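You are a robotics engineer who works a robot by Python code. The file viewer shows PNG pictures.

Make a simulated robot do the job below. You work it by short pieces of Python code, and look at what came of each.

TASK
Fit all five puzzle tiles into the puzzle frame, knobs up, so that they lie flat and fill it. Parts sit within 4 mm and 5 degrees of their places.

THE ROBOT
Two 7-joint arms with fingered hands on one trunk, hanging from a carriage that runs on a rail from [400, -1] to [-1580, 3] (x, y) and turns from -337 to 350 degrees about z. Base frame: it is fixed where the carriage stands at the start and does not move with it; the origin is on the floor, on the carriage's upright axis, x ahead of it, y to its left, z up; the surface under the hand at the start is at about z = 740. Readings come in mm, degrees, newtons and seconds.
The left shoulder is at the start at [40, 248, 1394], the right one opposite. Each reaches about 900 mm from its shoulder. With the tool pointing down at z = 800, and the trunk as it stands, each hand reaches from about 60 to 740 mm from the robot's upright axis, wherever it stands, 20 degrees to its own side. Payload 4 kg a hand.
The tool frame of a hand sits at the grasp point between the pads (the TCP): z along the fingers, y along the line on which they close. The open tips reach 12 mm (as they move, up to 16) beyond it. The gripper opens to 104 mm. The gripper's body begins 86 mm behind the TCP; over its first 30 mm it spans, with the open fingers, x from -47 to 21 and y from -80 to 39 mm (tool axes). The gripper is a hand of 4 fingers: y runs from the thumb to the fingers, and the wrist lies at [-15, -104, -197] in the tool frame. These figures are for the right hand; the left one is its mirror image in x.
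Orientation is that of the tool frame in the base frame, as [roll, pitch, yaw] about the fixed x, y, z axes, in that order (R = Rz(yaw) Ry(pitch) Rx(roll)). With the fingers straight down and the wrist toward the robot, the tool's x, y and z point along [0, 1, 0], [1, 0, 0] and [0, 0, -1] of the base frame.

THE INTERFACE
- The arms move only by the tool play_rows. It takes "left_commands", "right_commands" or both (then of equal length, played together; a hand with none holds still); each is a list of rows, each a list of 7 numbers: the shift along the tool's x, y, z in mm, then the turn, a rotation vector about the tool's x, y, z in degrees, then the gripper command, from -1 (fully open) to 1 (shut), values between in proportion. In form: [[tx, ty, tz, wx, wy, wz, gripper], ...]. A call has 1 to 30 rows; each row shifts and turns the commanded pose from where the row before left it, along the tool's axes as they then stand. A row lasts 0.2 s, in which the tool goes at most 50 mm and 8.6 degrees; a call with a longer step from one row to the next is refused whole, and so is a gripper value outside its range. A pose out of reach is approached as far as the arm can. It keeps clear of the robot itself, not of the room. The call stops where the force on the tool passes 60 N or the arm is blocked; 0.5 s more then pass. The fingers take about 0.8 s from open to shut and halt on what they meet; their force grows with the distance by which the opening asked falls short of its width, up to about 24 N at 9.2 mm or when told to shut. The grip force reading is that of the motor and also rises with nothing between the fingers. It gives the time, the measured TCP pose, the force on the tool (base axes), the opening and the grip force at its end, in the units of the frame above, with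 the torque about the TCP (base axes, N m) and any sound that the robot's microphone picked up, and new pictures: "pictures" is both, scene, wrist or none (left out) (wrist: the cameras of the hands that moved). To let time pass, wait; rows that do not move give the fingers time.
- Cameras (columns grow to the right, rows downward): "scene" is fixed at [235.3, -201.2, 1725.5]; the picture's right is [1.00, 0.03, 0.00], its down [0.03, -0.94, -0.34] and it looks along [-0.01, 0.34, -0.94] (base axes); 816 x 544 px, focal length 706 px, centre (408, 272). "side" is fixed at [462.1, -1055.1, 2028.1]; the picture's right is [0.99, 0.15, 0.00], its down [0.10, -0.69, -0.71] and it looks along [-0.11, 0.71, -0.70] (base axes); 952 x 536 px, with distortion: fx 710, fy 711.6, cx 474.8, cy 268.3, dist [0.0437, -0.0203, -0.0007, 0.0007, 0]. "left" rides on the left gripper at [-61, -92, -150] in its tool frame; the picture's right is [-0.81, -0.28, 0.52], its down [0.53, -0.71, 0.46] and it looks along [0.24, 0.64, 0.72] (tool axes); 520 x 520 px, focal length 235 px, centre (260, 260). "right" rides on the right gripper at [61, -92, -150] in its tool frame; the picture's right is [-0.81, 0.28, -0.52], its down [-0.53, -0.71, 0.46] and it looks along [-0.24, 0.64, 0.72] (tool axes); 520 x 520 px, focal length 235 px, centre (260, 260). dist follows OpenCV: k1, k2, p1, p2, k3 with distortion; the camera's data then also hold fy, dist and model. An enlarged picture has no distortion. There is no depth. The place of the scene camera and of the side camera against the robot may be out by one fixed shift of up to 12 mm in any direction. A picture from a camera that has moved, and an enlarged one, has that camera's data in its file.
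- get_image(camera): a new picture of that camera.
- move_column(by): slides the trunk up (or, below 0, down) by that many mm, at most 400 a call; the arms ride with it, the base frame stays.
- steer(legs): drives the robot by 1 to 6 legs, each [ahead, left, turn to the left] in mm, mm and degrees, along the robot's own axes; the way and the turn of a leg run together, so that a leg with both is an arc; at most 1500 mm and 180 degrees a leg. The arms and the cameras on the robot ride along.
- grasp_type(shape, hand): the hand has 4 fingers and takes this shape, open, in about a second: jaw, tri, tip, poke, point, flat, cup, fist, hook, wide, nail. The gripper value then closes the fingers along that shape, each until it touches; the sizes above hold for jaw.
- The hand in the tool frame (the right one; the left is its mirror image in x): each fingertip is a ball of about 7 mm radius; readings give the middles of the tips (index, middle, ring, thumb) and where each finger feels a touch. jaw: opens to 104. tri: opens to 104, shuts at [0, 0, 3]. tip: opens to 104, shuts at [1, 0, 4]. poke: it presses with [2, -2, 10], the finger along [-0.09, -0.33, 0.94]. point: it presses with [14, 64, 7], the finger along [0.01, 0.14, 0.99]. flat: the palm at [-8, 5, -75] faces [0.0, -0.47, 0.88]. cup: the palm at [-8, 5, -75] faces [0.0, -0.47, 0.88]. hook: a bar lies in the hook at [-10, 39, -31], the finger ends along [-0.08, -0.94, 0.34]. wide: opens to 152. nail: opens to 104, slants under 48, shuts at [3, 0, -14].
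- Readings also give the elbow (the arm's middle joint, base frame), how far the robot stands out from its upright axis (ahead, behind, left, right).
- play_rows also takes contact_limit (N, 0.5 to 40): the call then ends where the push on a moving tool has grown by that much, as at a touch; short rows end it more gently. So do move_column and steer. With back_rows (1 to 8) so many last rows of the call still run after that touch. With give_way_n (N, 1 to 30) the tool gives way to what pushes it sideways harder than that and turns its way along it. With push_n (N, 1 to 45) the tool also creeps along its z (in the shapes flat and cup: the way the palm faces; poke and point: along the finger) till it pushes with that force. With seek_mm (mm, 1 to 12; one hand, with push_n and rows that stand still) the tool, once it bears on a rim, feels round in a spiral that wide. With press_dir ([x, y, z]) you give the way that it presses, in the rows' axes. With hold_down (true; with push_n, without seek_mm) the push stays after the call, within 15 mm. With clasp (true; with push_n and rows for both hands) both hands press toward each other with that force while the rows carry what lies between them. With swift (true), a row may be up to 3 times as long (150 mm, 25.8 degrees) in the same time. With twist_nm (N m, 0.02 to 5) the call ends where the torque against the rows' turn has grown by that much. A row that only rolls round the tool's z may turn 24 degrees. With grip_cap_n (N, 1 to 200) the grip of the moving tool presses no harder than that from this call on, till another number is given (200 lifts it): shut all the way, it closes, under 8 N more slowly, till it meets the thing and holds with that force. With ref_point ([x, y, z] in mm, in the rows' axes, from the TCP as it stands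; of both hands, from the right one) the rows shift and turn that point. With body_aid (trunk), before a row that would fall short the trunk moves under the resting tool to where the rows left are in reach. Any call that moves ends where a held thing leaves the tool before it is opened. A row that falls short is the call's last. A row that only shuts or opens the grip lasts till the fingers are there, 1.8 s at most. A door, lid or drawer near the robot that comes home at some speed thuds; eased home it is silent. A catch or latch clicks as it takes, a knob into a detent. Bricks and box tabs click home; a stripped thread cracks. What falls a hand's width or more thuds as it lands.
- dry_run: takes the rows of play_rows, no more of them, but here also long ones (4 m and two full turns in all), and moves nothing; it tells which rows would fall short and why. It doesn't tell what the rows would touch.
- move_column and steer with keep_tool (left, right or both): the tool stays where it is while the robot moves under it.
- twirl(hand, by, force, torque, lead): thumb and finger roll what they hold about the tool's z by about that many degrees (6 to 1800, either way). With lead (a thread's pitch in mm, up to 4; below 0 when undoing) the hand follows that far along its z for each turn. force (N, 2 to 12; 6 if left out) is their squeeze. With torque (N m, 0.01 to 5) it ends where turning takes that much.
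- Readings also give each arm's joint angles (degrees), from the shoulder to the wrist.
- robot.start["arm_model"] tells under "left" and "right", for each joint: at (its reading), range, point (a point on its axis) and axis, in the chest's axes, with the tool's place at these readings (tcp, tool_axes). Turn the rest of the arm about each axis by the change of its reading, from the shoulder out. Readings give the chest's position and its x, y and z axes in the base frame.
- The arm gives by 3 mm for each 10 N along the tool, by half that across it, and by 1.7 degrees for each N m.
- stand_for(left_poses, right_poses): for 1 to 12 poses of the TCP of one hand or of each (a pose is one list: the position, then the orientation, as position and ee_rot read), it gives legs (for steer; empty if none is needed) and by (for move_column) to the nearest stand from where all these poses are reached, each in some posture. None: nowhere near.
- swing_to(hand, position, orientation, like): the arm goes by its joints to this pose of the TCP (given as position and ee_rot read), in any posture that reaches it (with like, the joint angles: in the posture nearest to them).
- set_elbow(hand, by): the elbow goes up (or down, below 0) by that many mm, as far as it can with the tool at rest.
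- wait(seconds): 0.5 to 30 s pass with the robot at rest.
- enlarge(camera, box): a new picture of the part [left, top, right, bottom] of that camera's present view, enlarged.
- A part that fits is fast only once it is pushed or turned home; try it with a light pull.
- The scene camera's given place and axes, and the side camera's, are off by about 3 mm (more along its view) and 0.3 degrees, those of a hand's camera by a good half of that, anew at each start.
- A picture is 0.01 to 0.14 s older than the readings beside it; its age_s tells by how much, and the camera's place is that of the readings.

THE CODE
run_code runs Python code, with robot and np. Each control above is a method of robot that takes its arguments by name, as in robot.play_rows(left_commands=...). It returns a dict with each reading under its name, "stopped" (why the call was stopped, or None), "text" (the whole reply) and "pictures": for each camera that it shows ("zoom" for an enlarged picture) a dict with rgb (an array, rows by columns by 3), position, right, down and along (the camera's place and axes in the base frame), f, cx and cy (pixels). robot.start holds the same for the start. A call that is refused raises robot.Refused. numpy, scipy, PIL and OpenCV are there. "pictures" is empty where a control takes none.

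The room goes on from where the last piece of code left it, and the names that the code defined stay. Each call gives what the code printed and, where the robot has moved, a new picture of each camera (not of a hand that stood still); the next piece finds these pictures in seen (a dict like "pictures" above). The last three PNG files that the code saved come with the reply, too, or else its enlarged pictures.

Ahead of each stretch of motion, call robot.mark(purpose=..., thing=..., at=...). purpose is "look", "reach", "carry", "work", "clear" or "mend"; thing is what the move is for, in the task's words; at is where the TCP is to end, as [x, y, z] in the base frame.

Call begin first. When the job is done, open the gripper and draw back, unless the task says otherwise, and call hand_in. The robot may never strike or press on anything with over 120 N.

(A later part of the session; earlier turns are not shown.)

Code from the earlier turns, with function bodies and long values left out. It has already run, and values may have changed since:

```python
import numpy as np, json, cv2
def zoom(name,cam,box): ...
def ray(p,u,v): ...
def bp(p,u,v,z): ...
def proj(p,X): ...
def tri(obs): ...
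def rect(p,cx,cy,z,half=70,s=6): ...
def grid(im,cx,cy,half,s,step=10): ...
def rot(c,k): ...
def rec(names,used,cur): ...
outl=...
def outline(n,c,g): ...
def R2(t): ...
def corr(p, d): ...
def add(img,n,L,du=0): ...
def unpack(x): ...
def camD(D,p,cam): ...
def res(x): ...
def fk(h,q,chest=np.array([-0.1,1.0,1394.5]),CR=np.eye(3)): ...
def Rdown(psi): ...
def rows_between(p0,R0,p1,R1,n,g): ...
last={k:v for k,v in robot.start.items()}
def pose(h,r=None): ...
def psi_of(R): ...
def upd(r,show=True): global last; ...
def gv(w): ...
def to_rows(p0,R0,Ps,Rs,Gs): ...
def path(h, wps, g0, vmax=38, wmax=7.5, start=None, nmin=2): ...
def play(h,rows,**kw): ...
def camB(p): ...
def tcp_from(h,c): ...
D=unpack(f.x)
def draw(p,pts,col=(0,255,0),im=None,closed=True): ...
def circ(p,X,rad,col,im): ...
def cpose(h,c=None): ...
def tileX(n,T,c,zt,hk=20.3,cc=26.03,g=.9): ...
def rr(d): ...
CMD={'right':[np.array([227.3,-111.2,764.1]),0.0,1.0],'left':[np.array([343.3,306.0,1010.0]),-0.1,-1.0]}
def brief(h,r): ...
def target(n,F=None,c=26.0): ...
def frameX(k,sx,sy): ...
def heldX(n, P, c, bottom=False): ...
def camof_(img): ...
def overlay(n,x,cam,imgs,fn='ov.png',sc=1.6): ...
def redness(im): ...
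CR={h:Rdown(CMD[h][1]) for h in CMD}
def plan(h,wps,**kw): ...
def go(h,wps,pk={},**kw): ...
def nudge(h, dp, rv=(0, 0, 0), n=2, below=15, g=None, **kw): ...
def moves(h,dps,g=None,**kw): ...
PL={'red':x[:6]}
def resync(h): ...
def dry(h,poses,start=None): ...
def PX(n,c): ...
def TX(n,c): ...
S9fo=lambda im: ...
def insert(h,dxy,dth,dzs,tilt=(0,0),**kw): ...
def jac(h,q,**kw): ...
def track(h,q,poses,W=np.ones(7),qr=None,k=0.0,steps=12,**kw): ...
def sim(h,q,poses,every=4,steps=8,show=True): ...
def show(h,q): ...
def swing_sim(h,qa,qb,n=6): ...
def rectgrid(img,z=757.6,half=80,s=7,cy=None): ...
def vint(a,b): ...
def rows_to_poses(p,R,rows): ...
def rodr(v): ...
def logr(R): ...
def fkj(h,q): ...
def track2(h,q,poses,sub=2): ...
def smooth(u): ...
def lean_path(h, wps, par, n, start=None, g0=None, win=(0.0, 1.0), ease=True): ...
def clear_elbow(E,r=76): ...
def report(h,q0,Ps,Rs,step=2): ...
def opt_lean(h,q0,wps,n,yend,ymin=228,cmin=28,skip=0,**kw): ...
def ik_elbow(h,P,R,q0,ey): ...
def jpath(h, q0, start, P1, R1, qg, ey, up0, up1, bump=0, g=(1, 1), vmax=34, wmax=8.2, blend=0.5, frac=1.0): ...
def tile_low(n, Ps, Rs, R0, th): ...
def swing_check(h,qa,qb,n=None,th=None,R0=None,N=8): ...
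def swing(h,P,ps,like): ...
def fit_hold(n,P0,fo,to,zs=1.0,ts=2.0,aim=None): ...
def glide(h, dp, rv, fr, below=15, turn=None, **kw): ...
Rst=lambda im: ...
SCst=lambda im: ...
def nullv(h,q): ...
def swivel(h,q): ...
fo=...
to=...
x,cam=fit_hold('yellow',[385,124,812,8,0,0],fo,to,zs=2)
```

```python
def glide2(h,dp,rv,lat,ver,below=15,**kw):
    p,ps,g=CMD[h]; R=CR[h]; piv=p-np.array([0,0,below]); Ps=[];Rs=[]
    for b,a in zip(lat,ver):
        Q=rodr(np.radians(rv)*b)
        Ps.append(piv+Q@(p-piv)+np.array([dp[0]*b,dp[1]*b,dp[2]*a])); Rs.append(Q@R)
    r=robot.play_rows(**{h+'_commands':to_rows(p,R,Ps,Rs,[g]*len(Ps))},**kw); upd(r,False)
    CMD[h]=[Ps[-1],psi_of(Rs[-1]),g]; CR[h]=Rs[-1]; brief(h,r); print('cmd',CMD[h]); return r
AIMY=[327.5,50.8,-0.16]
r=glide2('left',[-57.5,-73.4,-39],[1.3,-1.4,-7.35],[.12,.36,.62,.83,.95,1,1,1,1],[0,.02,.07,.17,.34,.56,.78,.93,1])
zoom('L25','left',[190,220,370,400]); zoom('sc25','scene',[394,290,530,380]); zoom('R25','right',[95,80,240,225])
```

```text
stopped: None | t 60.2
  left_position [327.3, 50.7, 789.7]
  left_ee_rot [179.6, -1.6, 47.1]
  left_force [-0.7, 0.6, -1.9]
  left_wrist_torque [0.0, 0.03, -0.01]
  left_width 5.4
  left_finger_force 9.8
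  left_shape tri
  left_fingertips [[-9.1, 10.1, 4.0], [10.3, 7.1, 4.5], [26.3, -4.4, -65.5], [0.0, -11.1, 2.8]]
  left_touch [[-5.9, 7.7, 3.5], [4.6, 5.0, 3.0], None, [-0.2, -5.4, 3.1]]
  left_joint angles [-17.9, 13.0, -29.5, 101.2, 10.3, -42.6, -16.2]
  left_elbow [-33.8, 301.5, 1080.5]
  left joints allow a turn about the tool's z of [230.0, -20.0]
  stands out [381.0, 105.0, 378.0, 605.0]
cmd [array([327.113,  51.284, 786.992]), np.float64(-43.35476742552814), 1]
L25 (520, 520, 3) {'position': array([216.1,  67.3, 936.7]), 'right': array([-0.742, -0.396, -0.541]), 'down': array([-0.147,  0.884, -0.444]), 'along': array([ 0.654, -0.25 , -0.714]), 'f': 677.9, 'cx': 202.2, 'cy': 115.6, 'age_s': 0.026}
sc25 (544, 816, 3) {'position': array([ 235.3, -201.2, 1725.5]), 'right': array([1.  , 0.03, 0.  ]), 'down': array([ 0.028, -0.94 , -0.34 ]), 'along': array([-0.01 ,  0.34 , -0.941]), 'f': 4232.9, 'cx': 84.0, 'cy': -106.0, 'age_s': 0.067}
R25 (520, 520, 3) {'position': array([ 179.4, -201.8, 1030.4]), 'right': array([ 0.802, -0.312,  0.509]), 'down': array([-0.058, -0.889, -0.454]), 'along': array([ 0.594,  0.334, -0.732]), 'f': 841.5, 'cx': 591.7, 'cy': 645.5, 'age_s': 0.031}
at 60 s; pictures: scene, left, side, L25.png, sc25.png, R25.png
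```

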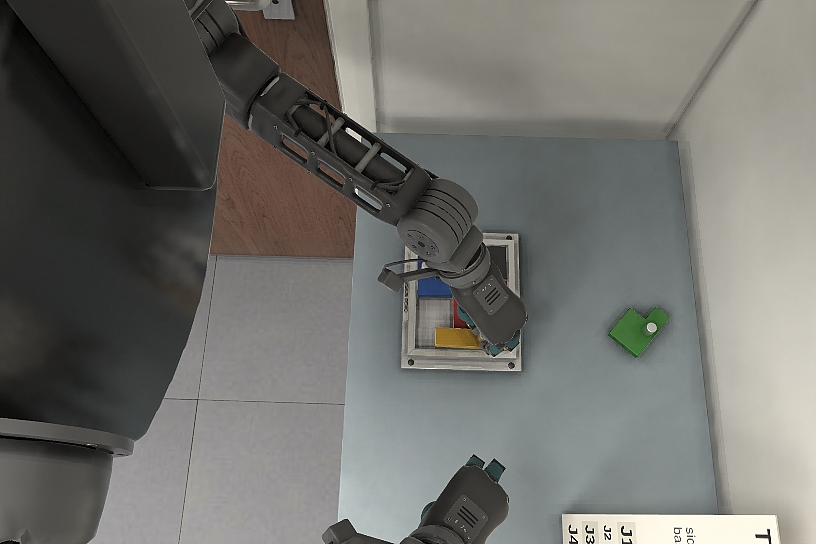

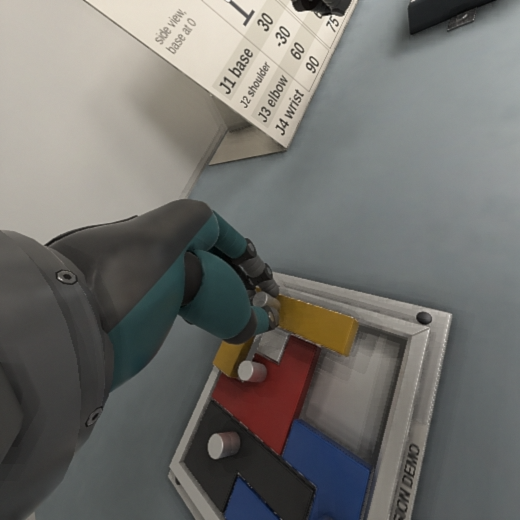

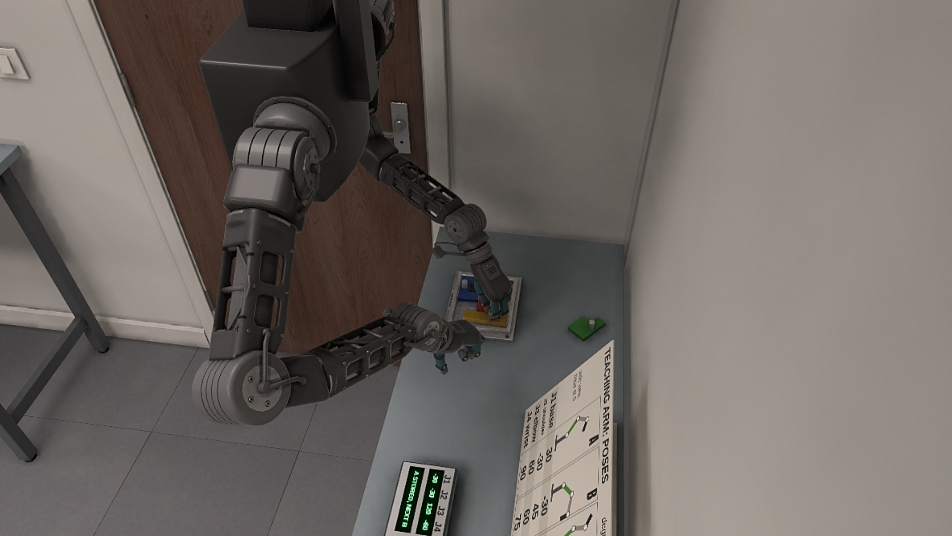

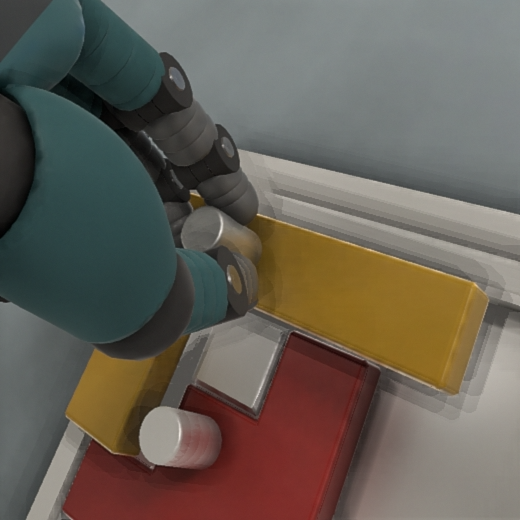

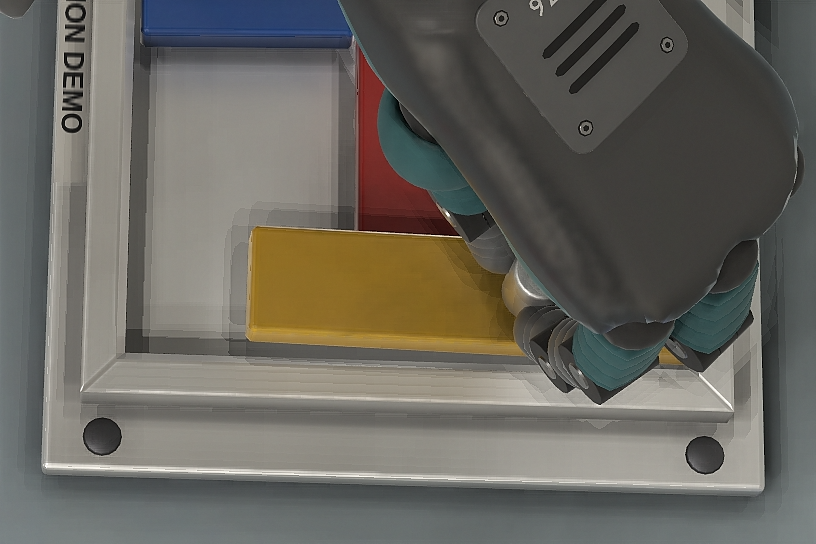

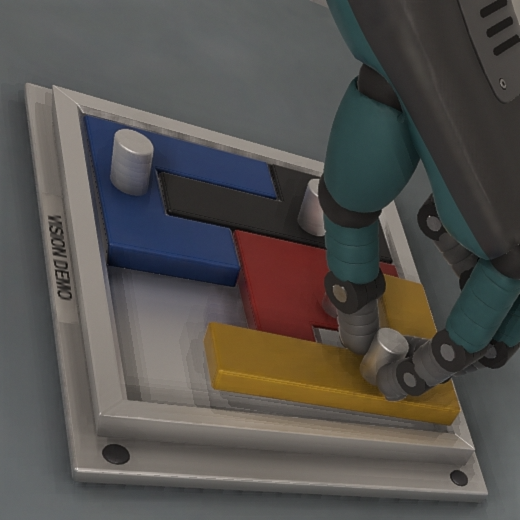

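```python
SBst=lambda im:[(im,frameX('o',-1,-1),(81,391)),(im,frameX('o',1,-1),(733,411)),(im,frameX('s',-1,-1),(102,436)),(im,frameX('s',1,-1),(705,455))]
Rst2=lambda im:[o for o in Rst(im) if o[2]!=(348,274)]
fo=[('L25',PX('red','k'),(161,435)),('L25',PX('red',(1,0)),(290,333)),('L25',PX('red',(0,0)),(369,364)),('L25',PX('red',(1,1)),(257,420)),('L25',PX('red',(2,1)),(190,385)),('L25',PX('red',(3,3)),(63,513))]+SBst('sc25')+Rst2('R25')
to=[('L25',(0,0),0,(474,283)),('L25',(0,1),0,(447,390)),('L25',(4,3),0,(65,414)),('L25',(3,3),0,(113,452)),('L25','k',0,(203,228)),('L25',(0,0),1,(489,296)),('L25',(0,1),1,(459,393)),
('sc25',(0,1),0,(253,226)),('sc25',(0,0),0,(249,328)),('sc25',(0,0),1,(246,340)),
('R25',(0,1),0,(210,322)),('R25',(0,0),0,(219,369)),('R25',(4,0),0,(459,406)),('R25',(0,0),1,(213,388)),('R25',(4,0),1,(452,423)),('R25','k',0,(392,342)),('R25',(4,3),0,(420,281))]
x,cam=fit_hold('yellow',[327,51,774,0,0,0],fo,to,zs=1.5,aim=AIMY)
print([heldX('yellow',x[:6],c,True).round(1) for c in outl['yellow']])
```

```text
tile [328.047  50.058 774.826  -0.941  -0.251   1.763] +- [0.181 0.207 0.457 0.18  0.55  0.43 ]
cam [ 0.993 -0.162 -0.375  0.077  0.075  0.038  0.04  -0.014  0.    -0.     1.28  -0.776  0.025  0.106  0.037  0.114]
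res static [ 0.6  0.5  1.8 -1.6 -0.9 -0.2  1.   2.2 -0.8 -0.7 -0.4 -2.4  0.2 -0.7 -0.  -0.6 -0.2  0.2 -0.2 -0.1 -0.5 -1.1  1.1  2.3 -2.  -1.   2.5 -1.3 -0.1  0.6  0.2
  0.7 -0.5 -0.4]
res tile [ 1.7  0.1 -2.9 -1.7 -0.9  0.1  0.7  0.6 -1.1  0.9  0.9  0.2 -0.2  1.8 -0.1  0.3  0.3  0.6  0.2  0.8 -0.6 -1.3 -0.3 -0.1  1.8  1.  -0.7  1.3 -0.6  0.9  0.2
 -2.9  1.2  0.5]
to go: dx,dy,dth [-0.547  0.742  0.781]
[array([263.3,  39. , 765.3]), array([365.6,  37.3, 762.1]), array([366.9, 113.6, 761.7]), array([342.7, 114. , 762.5]), array([341.8,  61.9, 762.7]), array([263.7,  63.2, 765.1])]
at 60 s; pictures: none, as the robot has not moved
```

```python
r=glide('left',[-0.5,0.55,-16.8],[0.2,-1.6,0.8],[0.6,1.4,2.0,2.3,3,3.3,2.7,1.5],turn=2,contact_limit=3)
zoom('L26','left',[190,220,370,400]); zoom('sc26','scene',[394,290,530,380]); zoom('R26','right',[95,80,240,225])
```

```text
stopped: stopped in row 7 (left hand): the force on the tool changed by as much as was asked; the commanded pose now lies on the row's line, as far along as the tool got | t 62.0
  left_position [326.9, 50.2, 780.2]
  left_ee_rot [178.9, -3.2, 48.0]
  left_force [-1.6, -0.3, 1.0]
  left_wrist_torque [0.01, -0.01, 0.0]
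  left_width 5.7
  left_finger_force 10.1
  left_shape tri
  left_fingertips [[-9.3, 9.4, 3.8], [10.0, 6.4, 2.9], [26.3, -4.4, -65.5], [0.1, -12.3, 2.9]]
  left_touch [[-5.9, 5.7, 3.4], [5.4, 3.8, 3.1], None, [0.0, -6.3, 2.9]]
  left_joint angles [-19.0, 11.9, -29.3, 99.7, 7.1, -39.6, -15.5]
  left_elbow [-37.9, 300.6, 1081.0]
  left joints allow a turn about the tool's z of [230.0, -20.0]
  stands out [377.0, 113.0, 370.0, 605.0]
["stopped in row 7 (left hand): the force on the tool changed by as much as was asked; the commanded pose now lies on the row's line, as far along as the tool got"]
cmd [array([326.194,  51.779, 770.186]), np.float64(-42.57122269519787), 1]
L26 (520, 520, 3) {'position': array([208.6,  62.8, 924.7]), 'right': array([-0.718, -0.403, -0.568]), 'down': array([-0.15 ,  0.886, -0.44 ]), 'along': array([ 0.68 , -0.231, -0.696]), 'f': 677.9, 'cx': 202.2, 'cy': 115.6, 'age_s': 0.044}
sc26 (544, 816, 3) {'position': array([ 235.3, -201.2, 1725.5]), 'right': array([1.  , 0.03, 0.  ]), 'down': array([ 0.028, -0.94 , -0.34 ]), 'along': array([-0.01 ,  0.34 , -0.941]), 'f': 4232.9, 'cx': 84.0, 'cy': -106.0, 'age_s': 0.085}
R26 (520, 520, 3) {'position': array([ 179.2, -201.9, 1030.4]), 'right': array([ 0.802, -0.312,  0.508]), 'down': array([-0.059, -0.889, -0.454]), 'along': array([ 0.594,  0.334, -0.732]), 'f': 841.5, 'cx': 591.7, 'cy': 645.5, 'age_s': 0.015}
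at 62 s; pictures: scene, left, side, L26.png, sc26.png, R26.png
```

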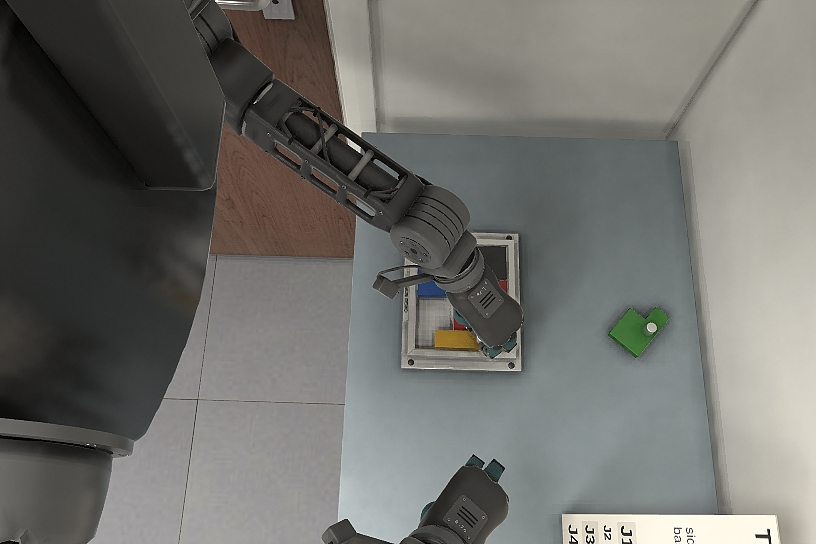

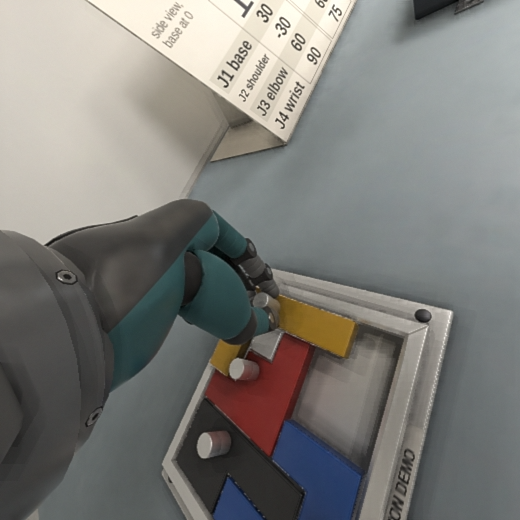

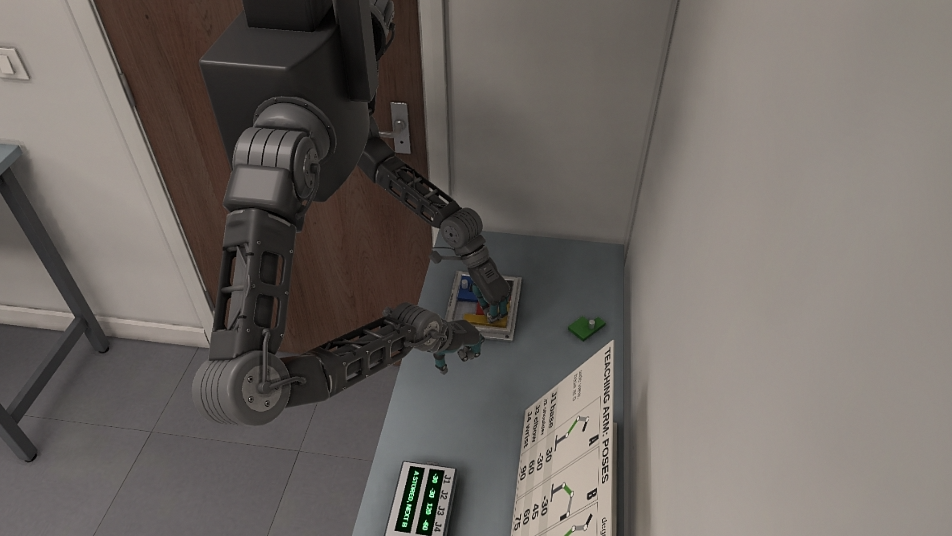

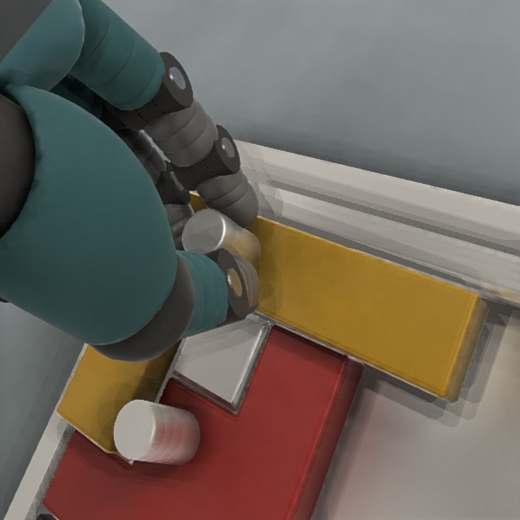

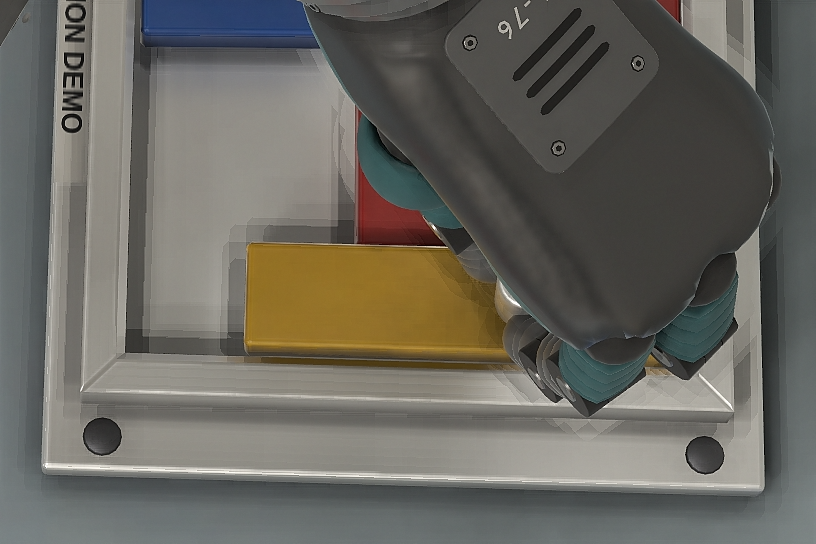

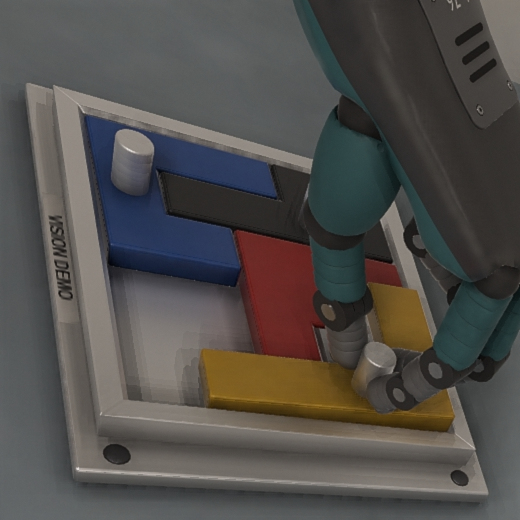

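```python
fo=[('L26',PX('red','k'),(135,429)),('L26',PX('red',(1,0)),(274,325)),('L26',PX('red',(0,0)),(351,358)),('L26',PX('red',(1,1)),(236,413)),('L26',PX('red',(2,1)),(172,377)),('L26',PX('red',(3,3)),(43,505))]+SBst('sc26')+Rst2('R26')
to=[('L26',(0,0),0,(477,293)),('L26',(0,1),0,(444,398)),('L26',(4,3),0,(57,410)),('L26',(3,3),0,(106,451)),('L26','k',0,(203,229)),('L26',(0,1),1,(454,401)),
('sc26',(0,1),0,(247,242)),('sc26',(0,0),0,(245,345)),
('R26',(0,1),0,(201,348)),('R26',(0,0),0,(210,395)),('R26',(4,0),0,(454,415)),('R26','k',0,(380,355)),('R26',(4,3),0,(416,289)),('R26',(3,3),0,(370,282))]
x,cam=fit_hold('yellow',[327,51,765.5,0,0,0],fo,to,zs=1.5,ts=3,aim=AIMY)
print([heldX('yellow',x[:6],c,True).round(1) for c in outl['yellow']])
zoom('R26b','right',[175,145,235,205]); zoom('L26b','left',[200,320,300,420]); zoom('S26','side',[455,285,525,345])
```

```text
tile [327.505  50.234 765.592  -0.861   0.79   -3.026] +- [0.216 0.211 0.473 0.182 0.575 0.505]
cam [ 0.136  0.299  0.832  0.037  0.02   0.021  0.059 -0.078  0.     0.     1.452 -0.913  0.403  0.137  0.042  0.083]
res static [ 0.6 -0.  -0.4 -0.9 -1.8  0.2  1.1  4.1 -1.6  0.3  0.2 -1.4  0.1 -0.5 -0.1 -0.3 -0.3  0.5 -0.3  0.2 -0.4 -1.   1.1  2.4 -2.  -0.8  2.3 -1.2 -0.1  1.  -0.
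  0.9 -0.5 -0. ]
res tile [ 0.8  0.1 -0.9 -1.9 -0.8 -0.1  1.3 -0.5  0.2  1.2  1.2  0.8  1.   0.4  0.2 -0.6  0.1 -0.9  0.   0.3  0.7  1.  -0.1 -0.9  0.6  0.1 -1.5 -0.9]
to go: dx,dy,dth [-0.005  0.566  0.701]
[array([263.8,  39.3, 750.5]), array([366. ,  37.7, 755.8]), array([367.1, 114. , 757. ]), array([343. , 114.4, 755.7]), array([342.2,  62.3, 754.9]), array([264.2,  63.5, 750.8])]
R26b (520, 520, 3) {'position': array([ 179.2, -201.9, 1030.4]), 'right': array([ 0.802, -0.312,  0.508]), 'down': array([-0.059, -0.889, -0.454]), 'along': array([ 0.594,  0.334, -0.732]), 'f': 2033.6, 'cx': 736.7, 'cy': 996.7, 'age_s': 0.015}
L26b (520, 520, 3) {'position': array([208.6,  62.8, 924.7]), 'right': array([-0.718, -0.403, -0.568]), 'down': array([-0.15 ,  0.886, -0.44 ]), 'along': array([ 0.68 , -0.231, -0.696]), 'f': 1220.2, 'cx': 312.0, 'cy': -312.0, 'age_s': 0.044}
S26 (537, 952, 3) {'position': array([  462.1, -1055.1,  2028.1]), 'right': array([0.989, 0.148, 0.   ]), 'down': array([ 0.104, -0.692, -0.714]), 'along': array([-0.106,  0.707, -0.7  ]), 'f': 6369.0, 'cx': 340.0, 'cy': -149.4, 'age_s': 0.078}
at 62 s; pictures: R26b.png, L26b.png, S26.png
```

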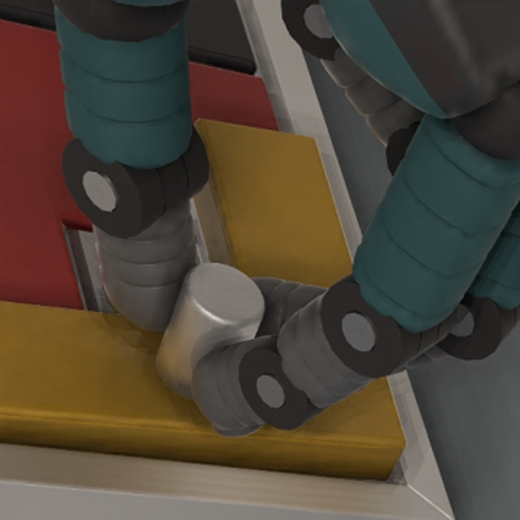

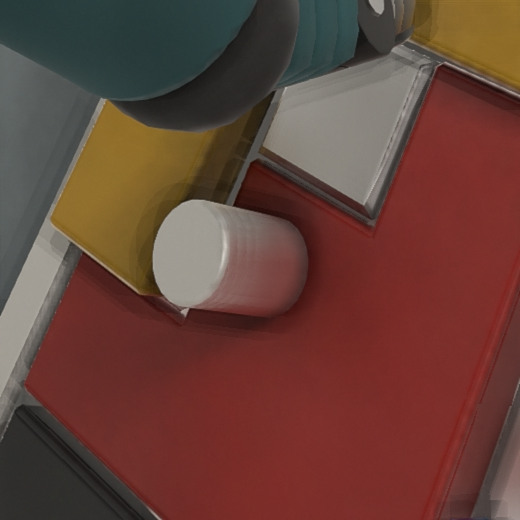

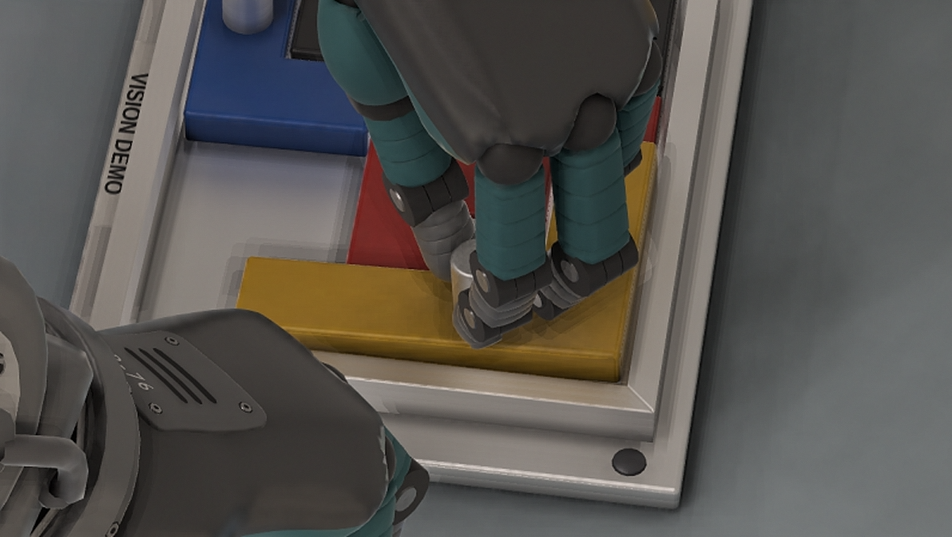

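```python
CMD['left'][0][2]=777.7
r=glide('left',[-1.0,0.4,-8.0],[0,0.5,0.7],[0.01,0.8,1.6,2.2,2.0,1.4],turn=2,contact_limit=4)
zoom('L27','left',[190,220,370,400]); zoom('sc27','scene',[394,290,530,380]); zoom('R27','right',[95,80,240,225])
```

```text
stopped: stopped in row 6 (left hand): the force on the tool changed by as much as was asked; the commanded pose now lies on the row's line, as far along as the tool got | t 64.2
  left_position [326.6, 51.7, 773.1]
  left_ee_rot [179.2, -2.8, 48.4]
  left_force [-1.0, 0.5, 1.4]
  left_wrist_torque [0.0, 0.01, 0.01]
  left_width 5.4
  left_finger_force 10.0
  left_shape tri
  left_fingertips [[-9.3, 9.4, 3.8], [9.2, 6.2, 3.0], [26.3, -4.4, -65.5], [0.1, -12.3, 2.9]]
  left_touch [[-6.6, 6.0, 3.5], [3.7, 3.8, 3.3], None, [-0.7, -5.6, 2.7]]
  left_joint angles [-18.0, 12.5, -30.2, 98.2, 7.0, -38.8, -13.5]
  left_elbow [-34.8, 305.9, 1080.5]
  left joints allow a turn about the tool's z of [230.0, -20.0]
  stands out [379.0, 108.0, 375.0, 605.0]
["stopped in row 6 (left hand): the force on the tool changed by as much as was asked; the commanded pose now lies on the row's line, as far along as the tool got"]
cmd [array([325.325,  52.18 , 769.699]), np.float64(-41.86478587660458), 1]
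L27 (520, 520, 3) {'position': array([211. ,  63.8, 918.2]), 'right': array([-0.72 , -0.408, -0.561]), 'down': array([-0.16 ,  0.884, -0.439]), 'along': array([ 0.675, -0.226, -0.702]), 'f': 677.9, 'cx': 202.2, 'cy': 115.6, 'age_s': 0.037}
sc27 (544, 816, 3) {'position': array([ 235.3, -201.2, 1725.5]), 'right': array([1.  , 0.03, 0.  ]), 'down': array([ 0.028, -0.94 , -0.34 ]), 'along': array([-0.01 ,  0.34 , -0.941]), 'f': 4232.9, 'cx': 84.0, 'cy': -106.0, 'age_s': 0.045}
R27 (520, 520, 3) {'position': array([ 179.5, -201.7, 1030.4]), 'right': array([ 0.802, -0.312,  0.509]), 'down': array([-0.059, -0.889, -0.454]), 'along': array([ 0.594,  0.334, -0.732]), 'f': 841.5, 'cx': 591.7, 'cy': 645.5, 'age_s': 0.043}
at 64 s; pictures: scene, left, side, L27.png, sc27.png, R27.png
```

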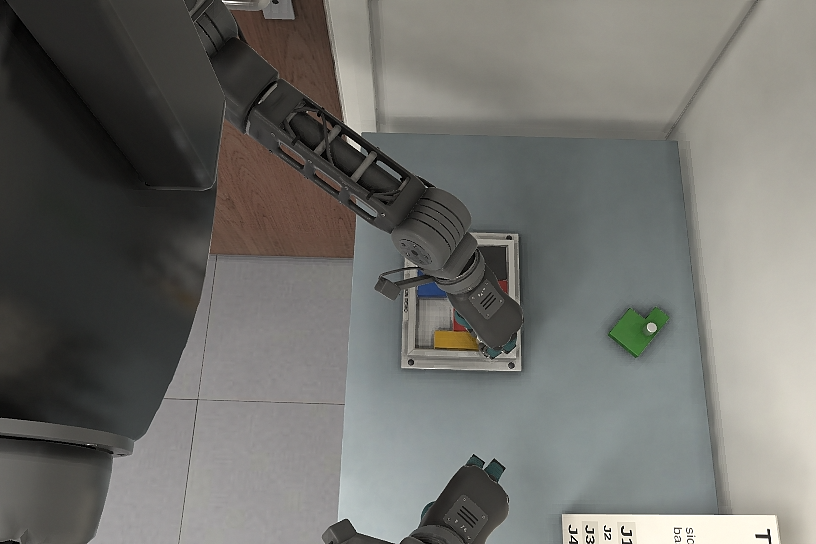

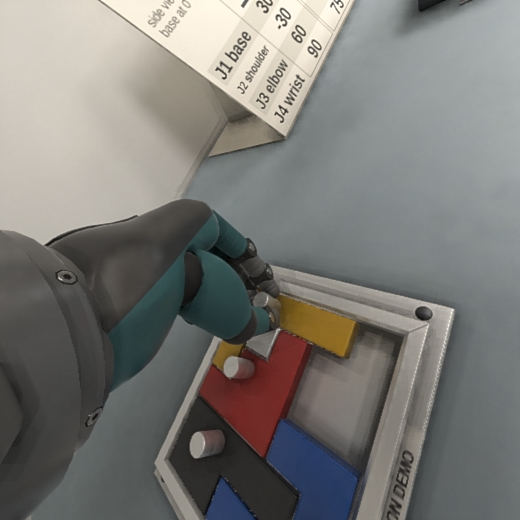

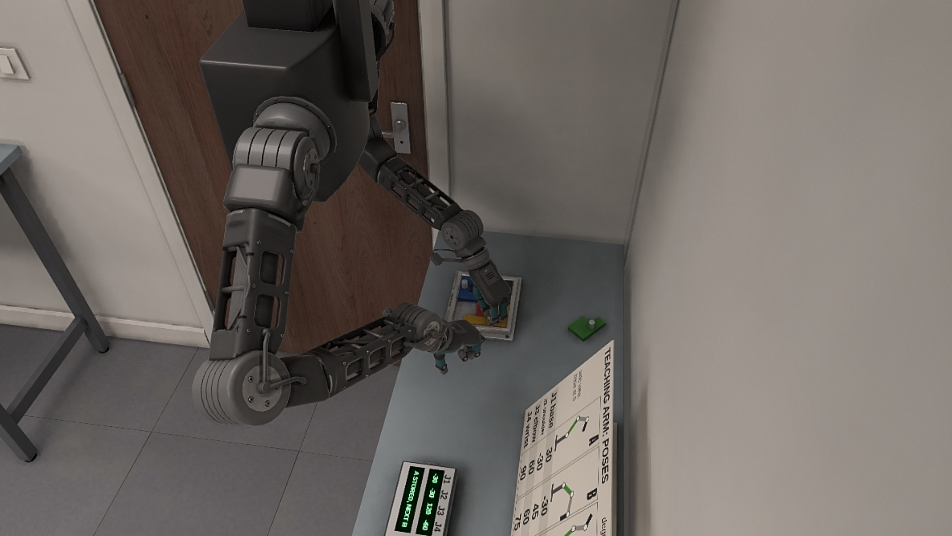

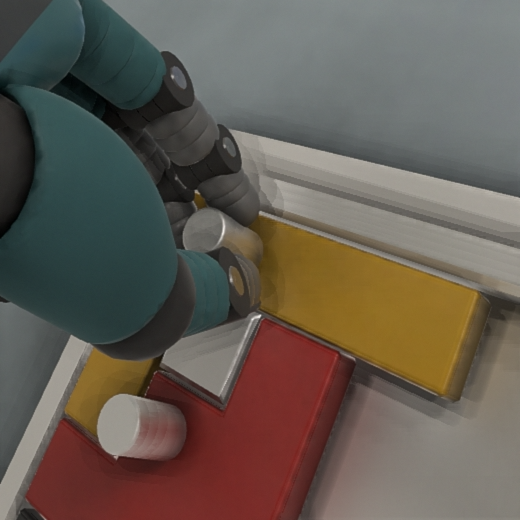

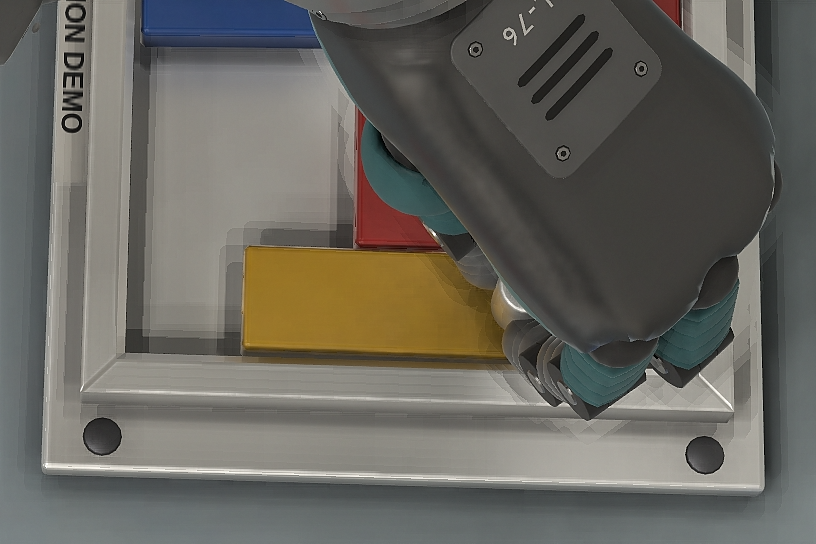

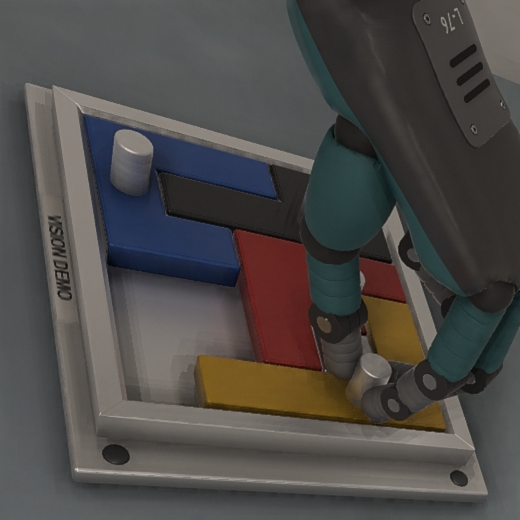

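```python
fo=SBst('sc27')+Rst2('R27')
to=[('sc27',(0,1),0,(245,246)),('sc27',(0,0),0,(243,349)),('R27',(0,1),0,(197,355)),('R27',(0,0),0,(206,402)),('R27',(4,0),0,(446,429)),('R27','k',0,(376,366)),('R27',(4,3),0,(409,304)),('R27',(3,3),0,(364,297))]
x,cam=fit_hold('yellow',[327,51,758,0,0,0],fo,to,zs=2,ts=3,aim=AIMY)
CMD['left'][0][2]=771.0; resync('left')
q=np.array(last['left_joint angles'])
G=D['T']['green']; print(G,target('green'))
for c in (25,35,45):
    print('pick psi',c)
    wpsG=[([327.5,52,803],-40,gv(30)),([440,62,822],(c-40)/2,gv(34)),([558,73.5,802],c-2,gv(34)),([563.3,73.8,764.5],c,gv(30))]
    rows=plan('left',wpsG,vmax=28); PS=rows_to_poses(CMD['left'][0],CR['left'],rows)
    print(robot.dry_run(left_commands=rows)['text'])
    Q=report('left',q,[a for a,_ in PS],[a for _,a in PS],5)
    for ey in (240,290):
        try:
            qa=ik_elbow('left',np.array([563.3,73.8,764.5]),Rdown(c),np.array([20,0,-40,60,-50,-60,70.]),ey); show('left',qa)
        except AssertionError as e: print(ey,'no')
    qb=ik_elbow('left',np.array([249,77,772.]),Rdown(c-139.5),np.array([0,15,-35,90,70,-65,-90.]),305); show('left',qb)
```

```text
tile [327.033  50.125 758.121  -1.132   0.04   -0.48 ] +- [0.254 0.505 0.702 0.353 0.696 0.601]
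cam [-0.    -0.     0.    -0.     0.    -0.     0.024 -0.072 -0.     0.     1.23  -0.703  0.407  0.132  0.022  0.08 ]
res static [ 0.3 -0.5  0.1 -0.3 -0.1  0.5 -0.2  0.2 -0.4 -1.3  1.1  2.1 -2.  -1.1  2.2 -1.3  0.   0.8 -0.1  0.8 -0.3 -0.1]
res tile [ 0.6  0.7 -0.6 -0.7  0.5 -0.3  0.2  0.3  0.5  0.4 -0.6 -0.1  0.5  0.7 -1.5 -1.1]
to go: dx,dy,dth [0.467 0.675 0.972]
[563.604  73.855  49.297] [249.004  77.329 269.837]
pick psi 25
every row is in reach
left fingertips at the last pose, as now bent (base frame): [[576.0, 69.0, 763.0], [566.0, 84.0, 764.0], [550.0, 95.0, 833.0], [554.0, 68.0, 764.0]]
1 [326.  52. 783.] psi -41 tilt 3 elb [ -37.  306. 1083.] clr 27 wr [249. 127. 980.] [-19.  13. -30. 100.   7. -40. -13.]
6 [416.  60. 821.] psi -14 tilt 2 elb [ -15.  205. 1076.] clr 115 wr [ 315.   95. 1018.] [-15.  -6. -19.  98. -15. -48.   5.]
11 [551.  73. 807.] psi 21 tilt 1 elb [ 118.  124. 1104.] clr 211 wr [ 448.   48. 1005.] [  9. -23.  -2.  67. -48. -49.  44.]
14 [563.  74. 764.] psi 25 tilt 0 elb [ 157.  134. 1113.] clr 216 wr [462.  43. 962.] [ 17. -21.  -0.  50. -54. -44.  59.]
  tcp [563.  74. 764.] psi 25 tilt 0 elbow [ 216.  240. 1121.] wrist [462.  43. 962.] q [ 30.   3. -57.  50. -12. -58.  85.]
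290 no
  tcp [249.  77. 772.] psi -115 tilt 0 elbow [  -0.  305. 1076.] wrist [306. 166. 969.] q [-12.  12. -24.  93.  44. -80. -97.]
pick psi 35
every row is in reach
left fingertips at the last pose, as now bent (base frame): [[577.0, 71.0, 763.0], [564.0, 84.0, 764.0], [546.0, 93.0, 833.0], [555.0, 67.0, 764.0]]
1 [326.  52. 783.] psi -41 tilt 3 elb [ -37.  306. 1083.] clr 28 wr [249. 127. 979.] [-19.  13. -30. 100.   7. -40. -13.]
6 [393.  58. 820.] psi -18 tilt 2 elb [ -32.  218. 1078.] clr 104 wr [ 294.   98. 1017.] [-18.  -4. -20. 101. -13. -47.   3.]
11 [514.  69. 816.] psi 20 tilt 1 elb [  76.  114. 1100.] clr 212 wr [ 411.   45. 1014.] [  1. -24.  -4.  76. -48. -49.  39.]
16 [563.  74. 765.] psi 35 tilt 0 elb [ 171.  125. 1123.] clr 233 wr [469.  26. 962.] [ 20. -23.   2.  44. -62. -49.  72.]
  tcp [563.  74. 765.] psi 35 tilt 0 elbow [ 269.  237. 1163.] wrist [469.  27. 962.] q [ 45.   3. -90.  45.  14. -63. 108.]
290 no
  tcp [249.  77. 772.] psi -105 tilt 0 elbow [ -19.  305. 1079.] wrist [290. 174. 969.] q [-16.  12. -22.  96.  43. -74. -91.]
pick psi 45
every row is in reach
left fingertips at the last pose, as now bent (base frame): [[577.0, 73.0, 763.0], [562.0, 84.0, 764.0], [543.0, 89.0, 833.0], [556.0, 65.0, 764.0]]
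1 [326.  52. 783.] psi -41 tilt 3 elb [ -37.  305. 1083.] clr 28 wr [249. 127. 979.] [-19.  13. -30. 100.   7. -40. -13.]
6 [386.  57. 819.] psi -17 tilt 2 elb [ -39.  215. 1080.] clr 107 wr [ 287.   97. 1016.] [-19.  -4. -20. 101. -14. -47.   3.]
11 [495.  67. 819.] psi 22 tilt 1 elb [  57.  104. 1103.] clr 221 wr [ 393.   39. 1016.] [ -3. -26.  -4.  80. -51. -50.  41.]
16 [563.  74. 777.] psi 45 tilt 0 elb [ 181.  115. 1133.] clr 243 wr [478.  11. 974.] [ 22. -25.   4.  42. -67. -55.  81.]
17 [563.  74. 764.] psi 45 tilt 0 elb [ 193.  120. 1137.] clr 238 wr [479.  11. 962.] [ 25. -24.   4.  37. -67. -54.  85.]
240 no
290 no
  tcp [249.  77. 772.] psi -95 tilt 0 elbow [ -38.  305. 1083.] wrist [272. 180. 969.] q [-19.  12. -21.  98.  42. -68. -84.]
at 64 s; pictures: scene, side
```

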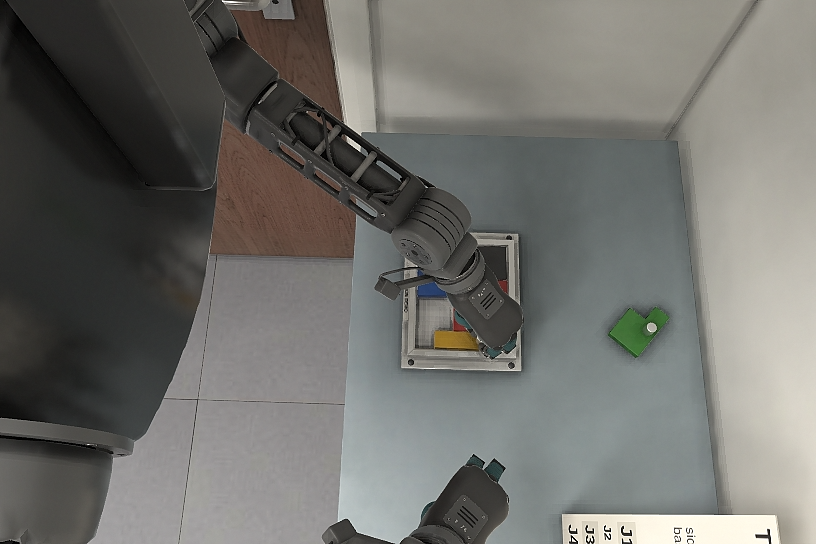

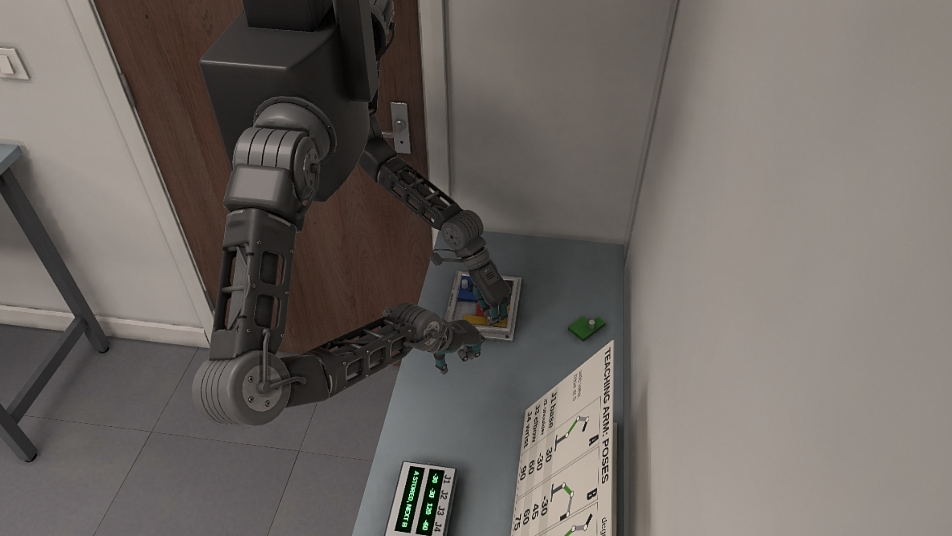

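```python
robot.mark(purpose='clear',thing='yellow puzzle tile',at=[327,52,803])
r=moves('left',[[0,0,0.4]],g=[gv(26)])
c=28
wpsG=[([327,52,803],-40,gv(30)),([440,62,822],(c-40)/2,gv(34)),([558,73.5,802],c-2,gv(34)),([563.0,73.8,764.0],c,gv(30))]
print(robot.dry_run(left_commands=plan('left',wpsG,vmax=28))['text'])
robot.mark(purpose='reach',thing='green puzzle tile',at=[563,73.8,764])
r=go('left',wpsG,dict(vmax=28))
zoom('L28','left',[190,220,370,400]); zoom('sc28','scene',[394,280,530,370]); zoom('R28','right',[95,80,240,225])
```

```text
stopped: None | t 65.3
  left_position [326.0, 51.7, 773.2]
  left_ee_rot [179.2, -2.8, 48.4]
  left_force [-0.2, -0.2, -0.8]
  left_wrist_torque [0.02, -0.05, 0.02]
  left_width 27.7
  left_finger_force 0.1
  left_shape tri
  left_fingertips [[-8.4, 19.3, 4.4], [8.7, 19.9, 3.3], [24.8, -6.5, -56.0], [0.1, -23.0, 2.9]]
  left_joint angles [-18.1, 12.5, -30.2, 98.3, 6.9, -38.8, -13.5]
  left_elbow [-33.6, 304.0, 1082.8]
  left joints allow a turn about the tool's z of [230.0, -20.0]
  stands out [380.0, 109.0, 375.0, 605.0]
cmd [array([325.325,  52.18 , 771.4  ]), np.float64(-41.63908234957688), 0.5]
every row is in reach
left fingertips at the last pose, as now bent (base frame): [[586.0, 75.0, 763.0], [578.0, 91.0, 764.0], [546.0, 92.0, 823.0], [545.0, 63.0, 764.0]]
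stopped: None | t 68.8
  left_position [564.5, 74.3, 768.3]
  left_ee_rot [179.8, 0.0, 118.3]
  left_force [-0.1, -0.9, 0.0]
  left_wrist_torque [0.0, 0.04, 0.0]
  left_width 31.0
  left_finger_force 0.1
  left_shape tri
  left_fingertips [[-9.2, 21.5, 4.3], [9.4, 21.2, 4.0], [24.8, -6.5, -56.0], [0.1, -23.0, 2.9]]
  left_joint angles [25.6, -1.8, -44.2, 49.2, -22.1, -58.6, 81.6]
  left_elbow [200.9, 218.7, 1111.5]
  left joints allow a turn about the tool's z of [70.0, -30.0]
  stands out [617.0, 94.0, 316.0, 605.0]
L28 (520, 520, 3) {'position': array([512.6, -22.4, 916.4]), 'right': array([ 0.144, -0.843, -0.519]), 'down': array([-0.879,  0.132, -0.458]), 'along': array([ 0.454,  0.522, -0.722]), 'f': 677.9, 'cx': 202.2, 'cy': 115.6, 'age_s': 0.034}
sc28 (544, 816, 3) {'position': array([ 235.3, -201.2, 1725.5]), 'right': array([1.  , 0.03, 0.  ]), 'down': array([ 0.028, -0.94 , -0.34 ]), 'along': array([-0.01 ,  0.34 , -0.941]), 'f': 4232.9, 'cx': 84.0, 'cy': -46.0, 'age_s': 0.041}
R28 (520, 520, 3) {'position': array([ 179.7, -201.8, 1030.4]), 'right': array([ 0.802, -0.312,  0.509]), 'down': array([-0.058, -0.889, -0.454]), 'along': array([ 0.594,  0.334, -0.732]), 'f': 841.5, 'cx': 591.7, 'cy': 645.5, 'age_s': 0.039}
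at 69 s; pictures: scene, left, side, L28.png, sc28.png, R28.png
```

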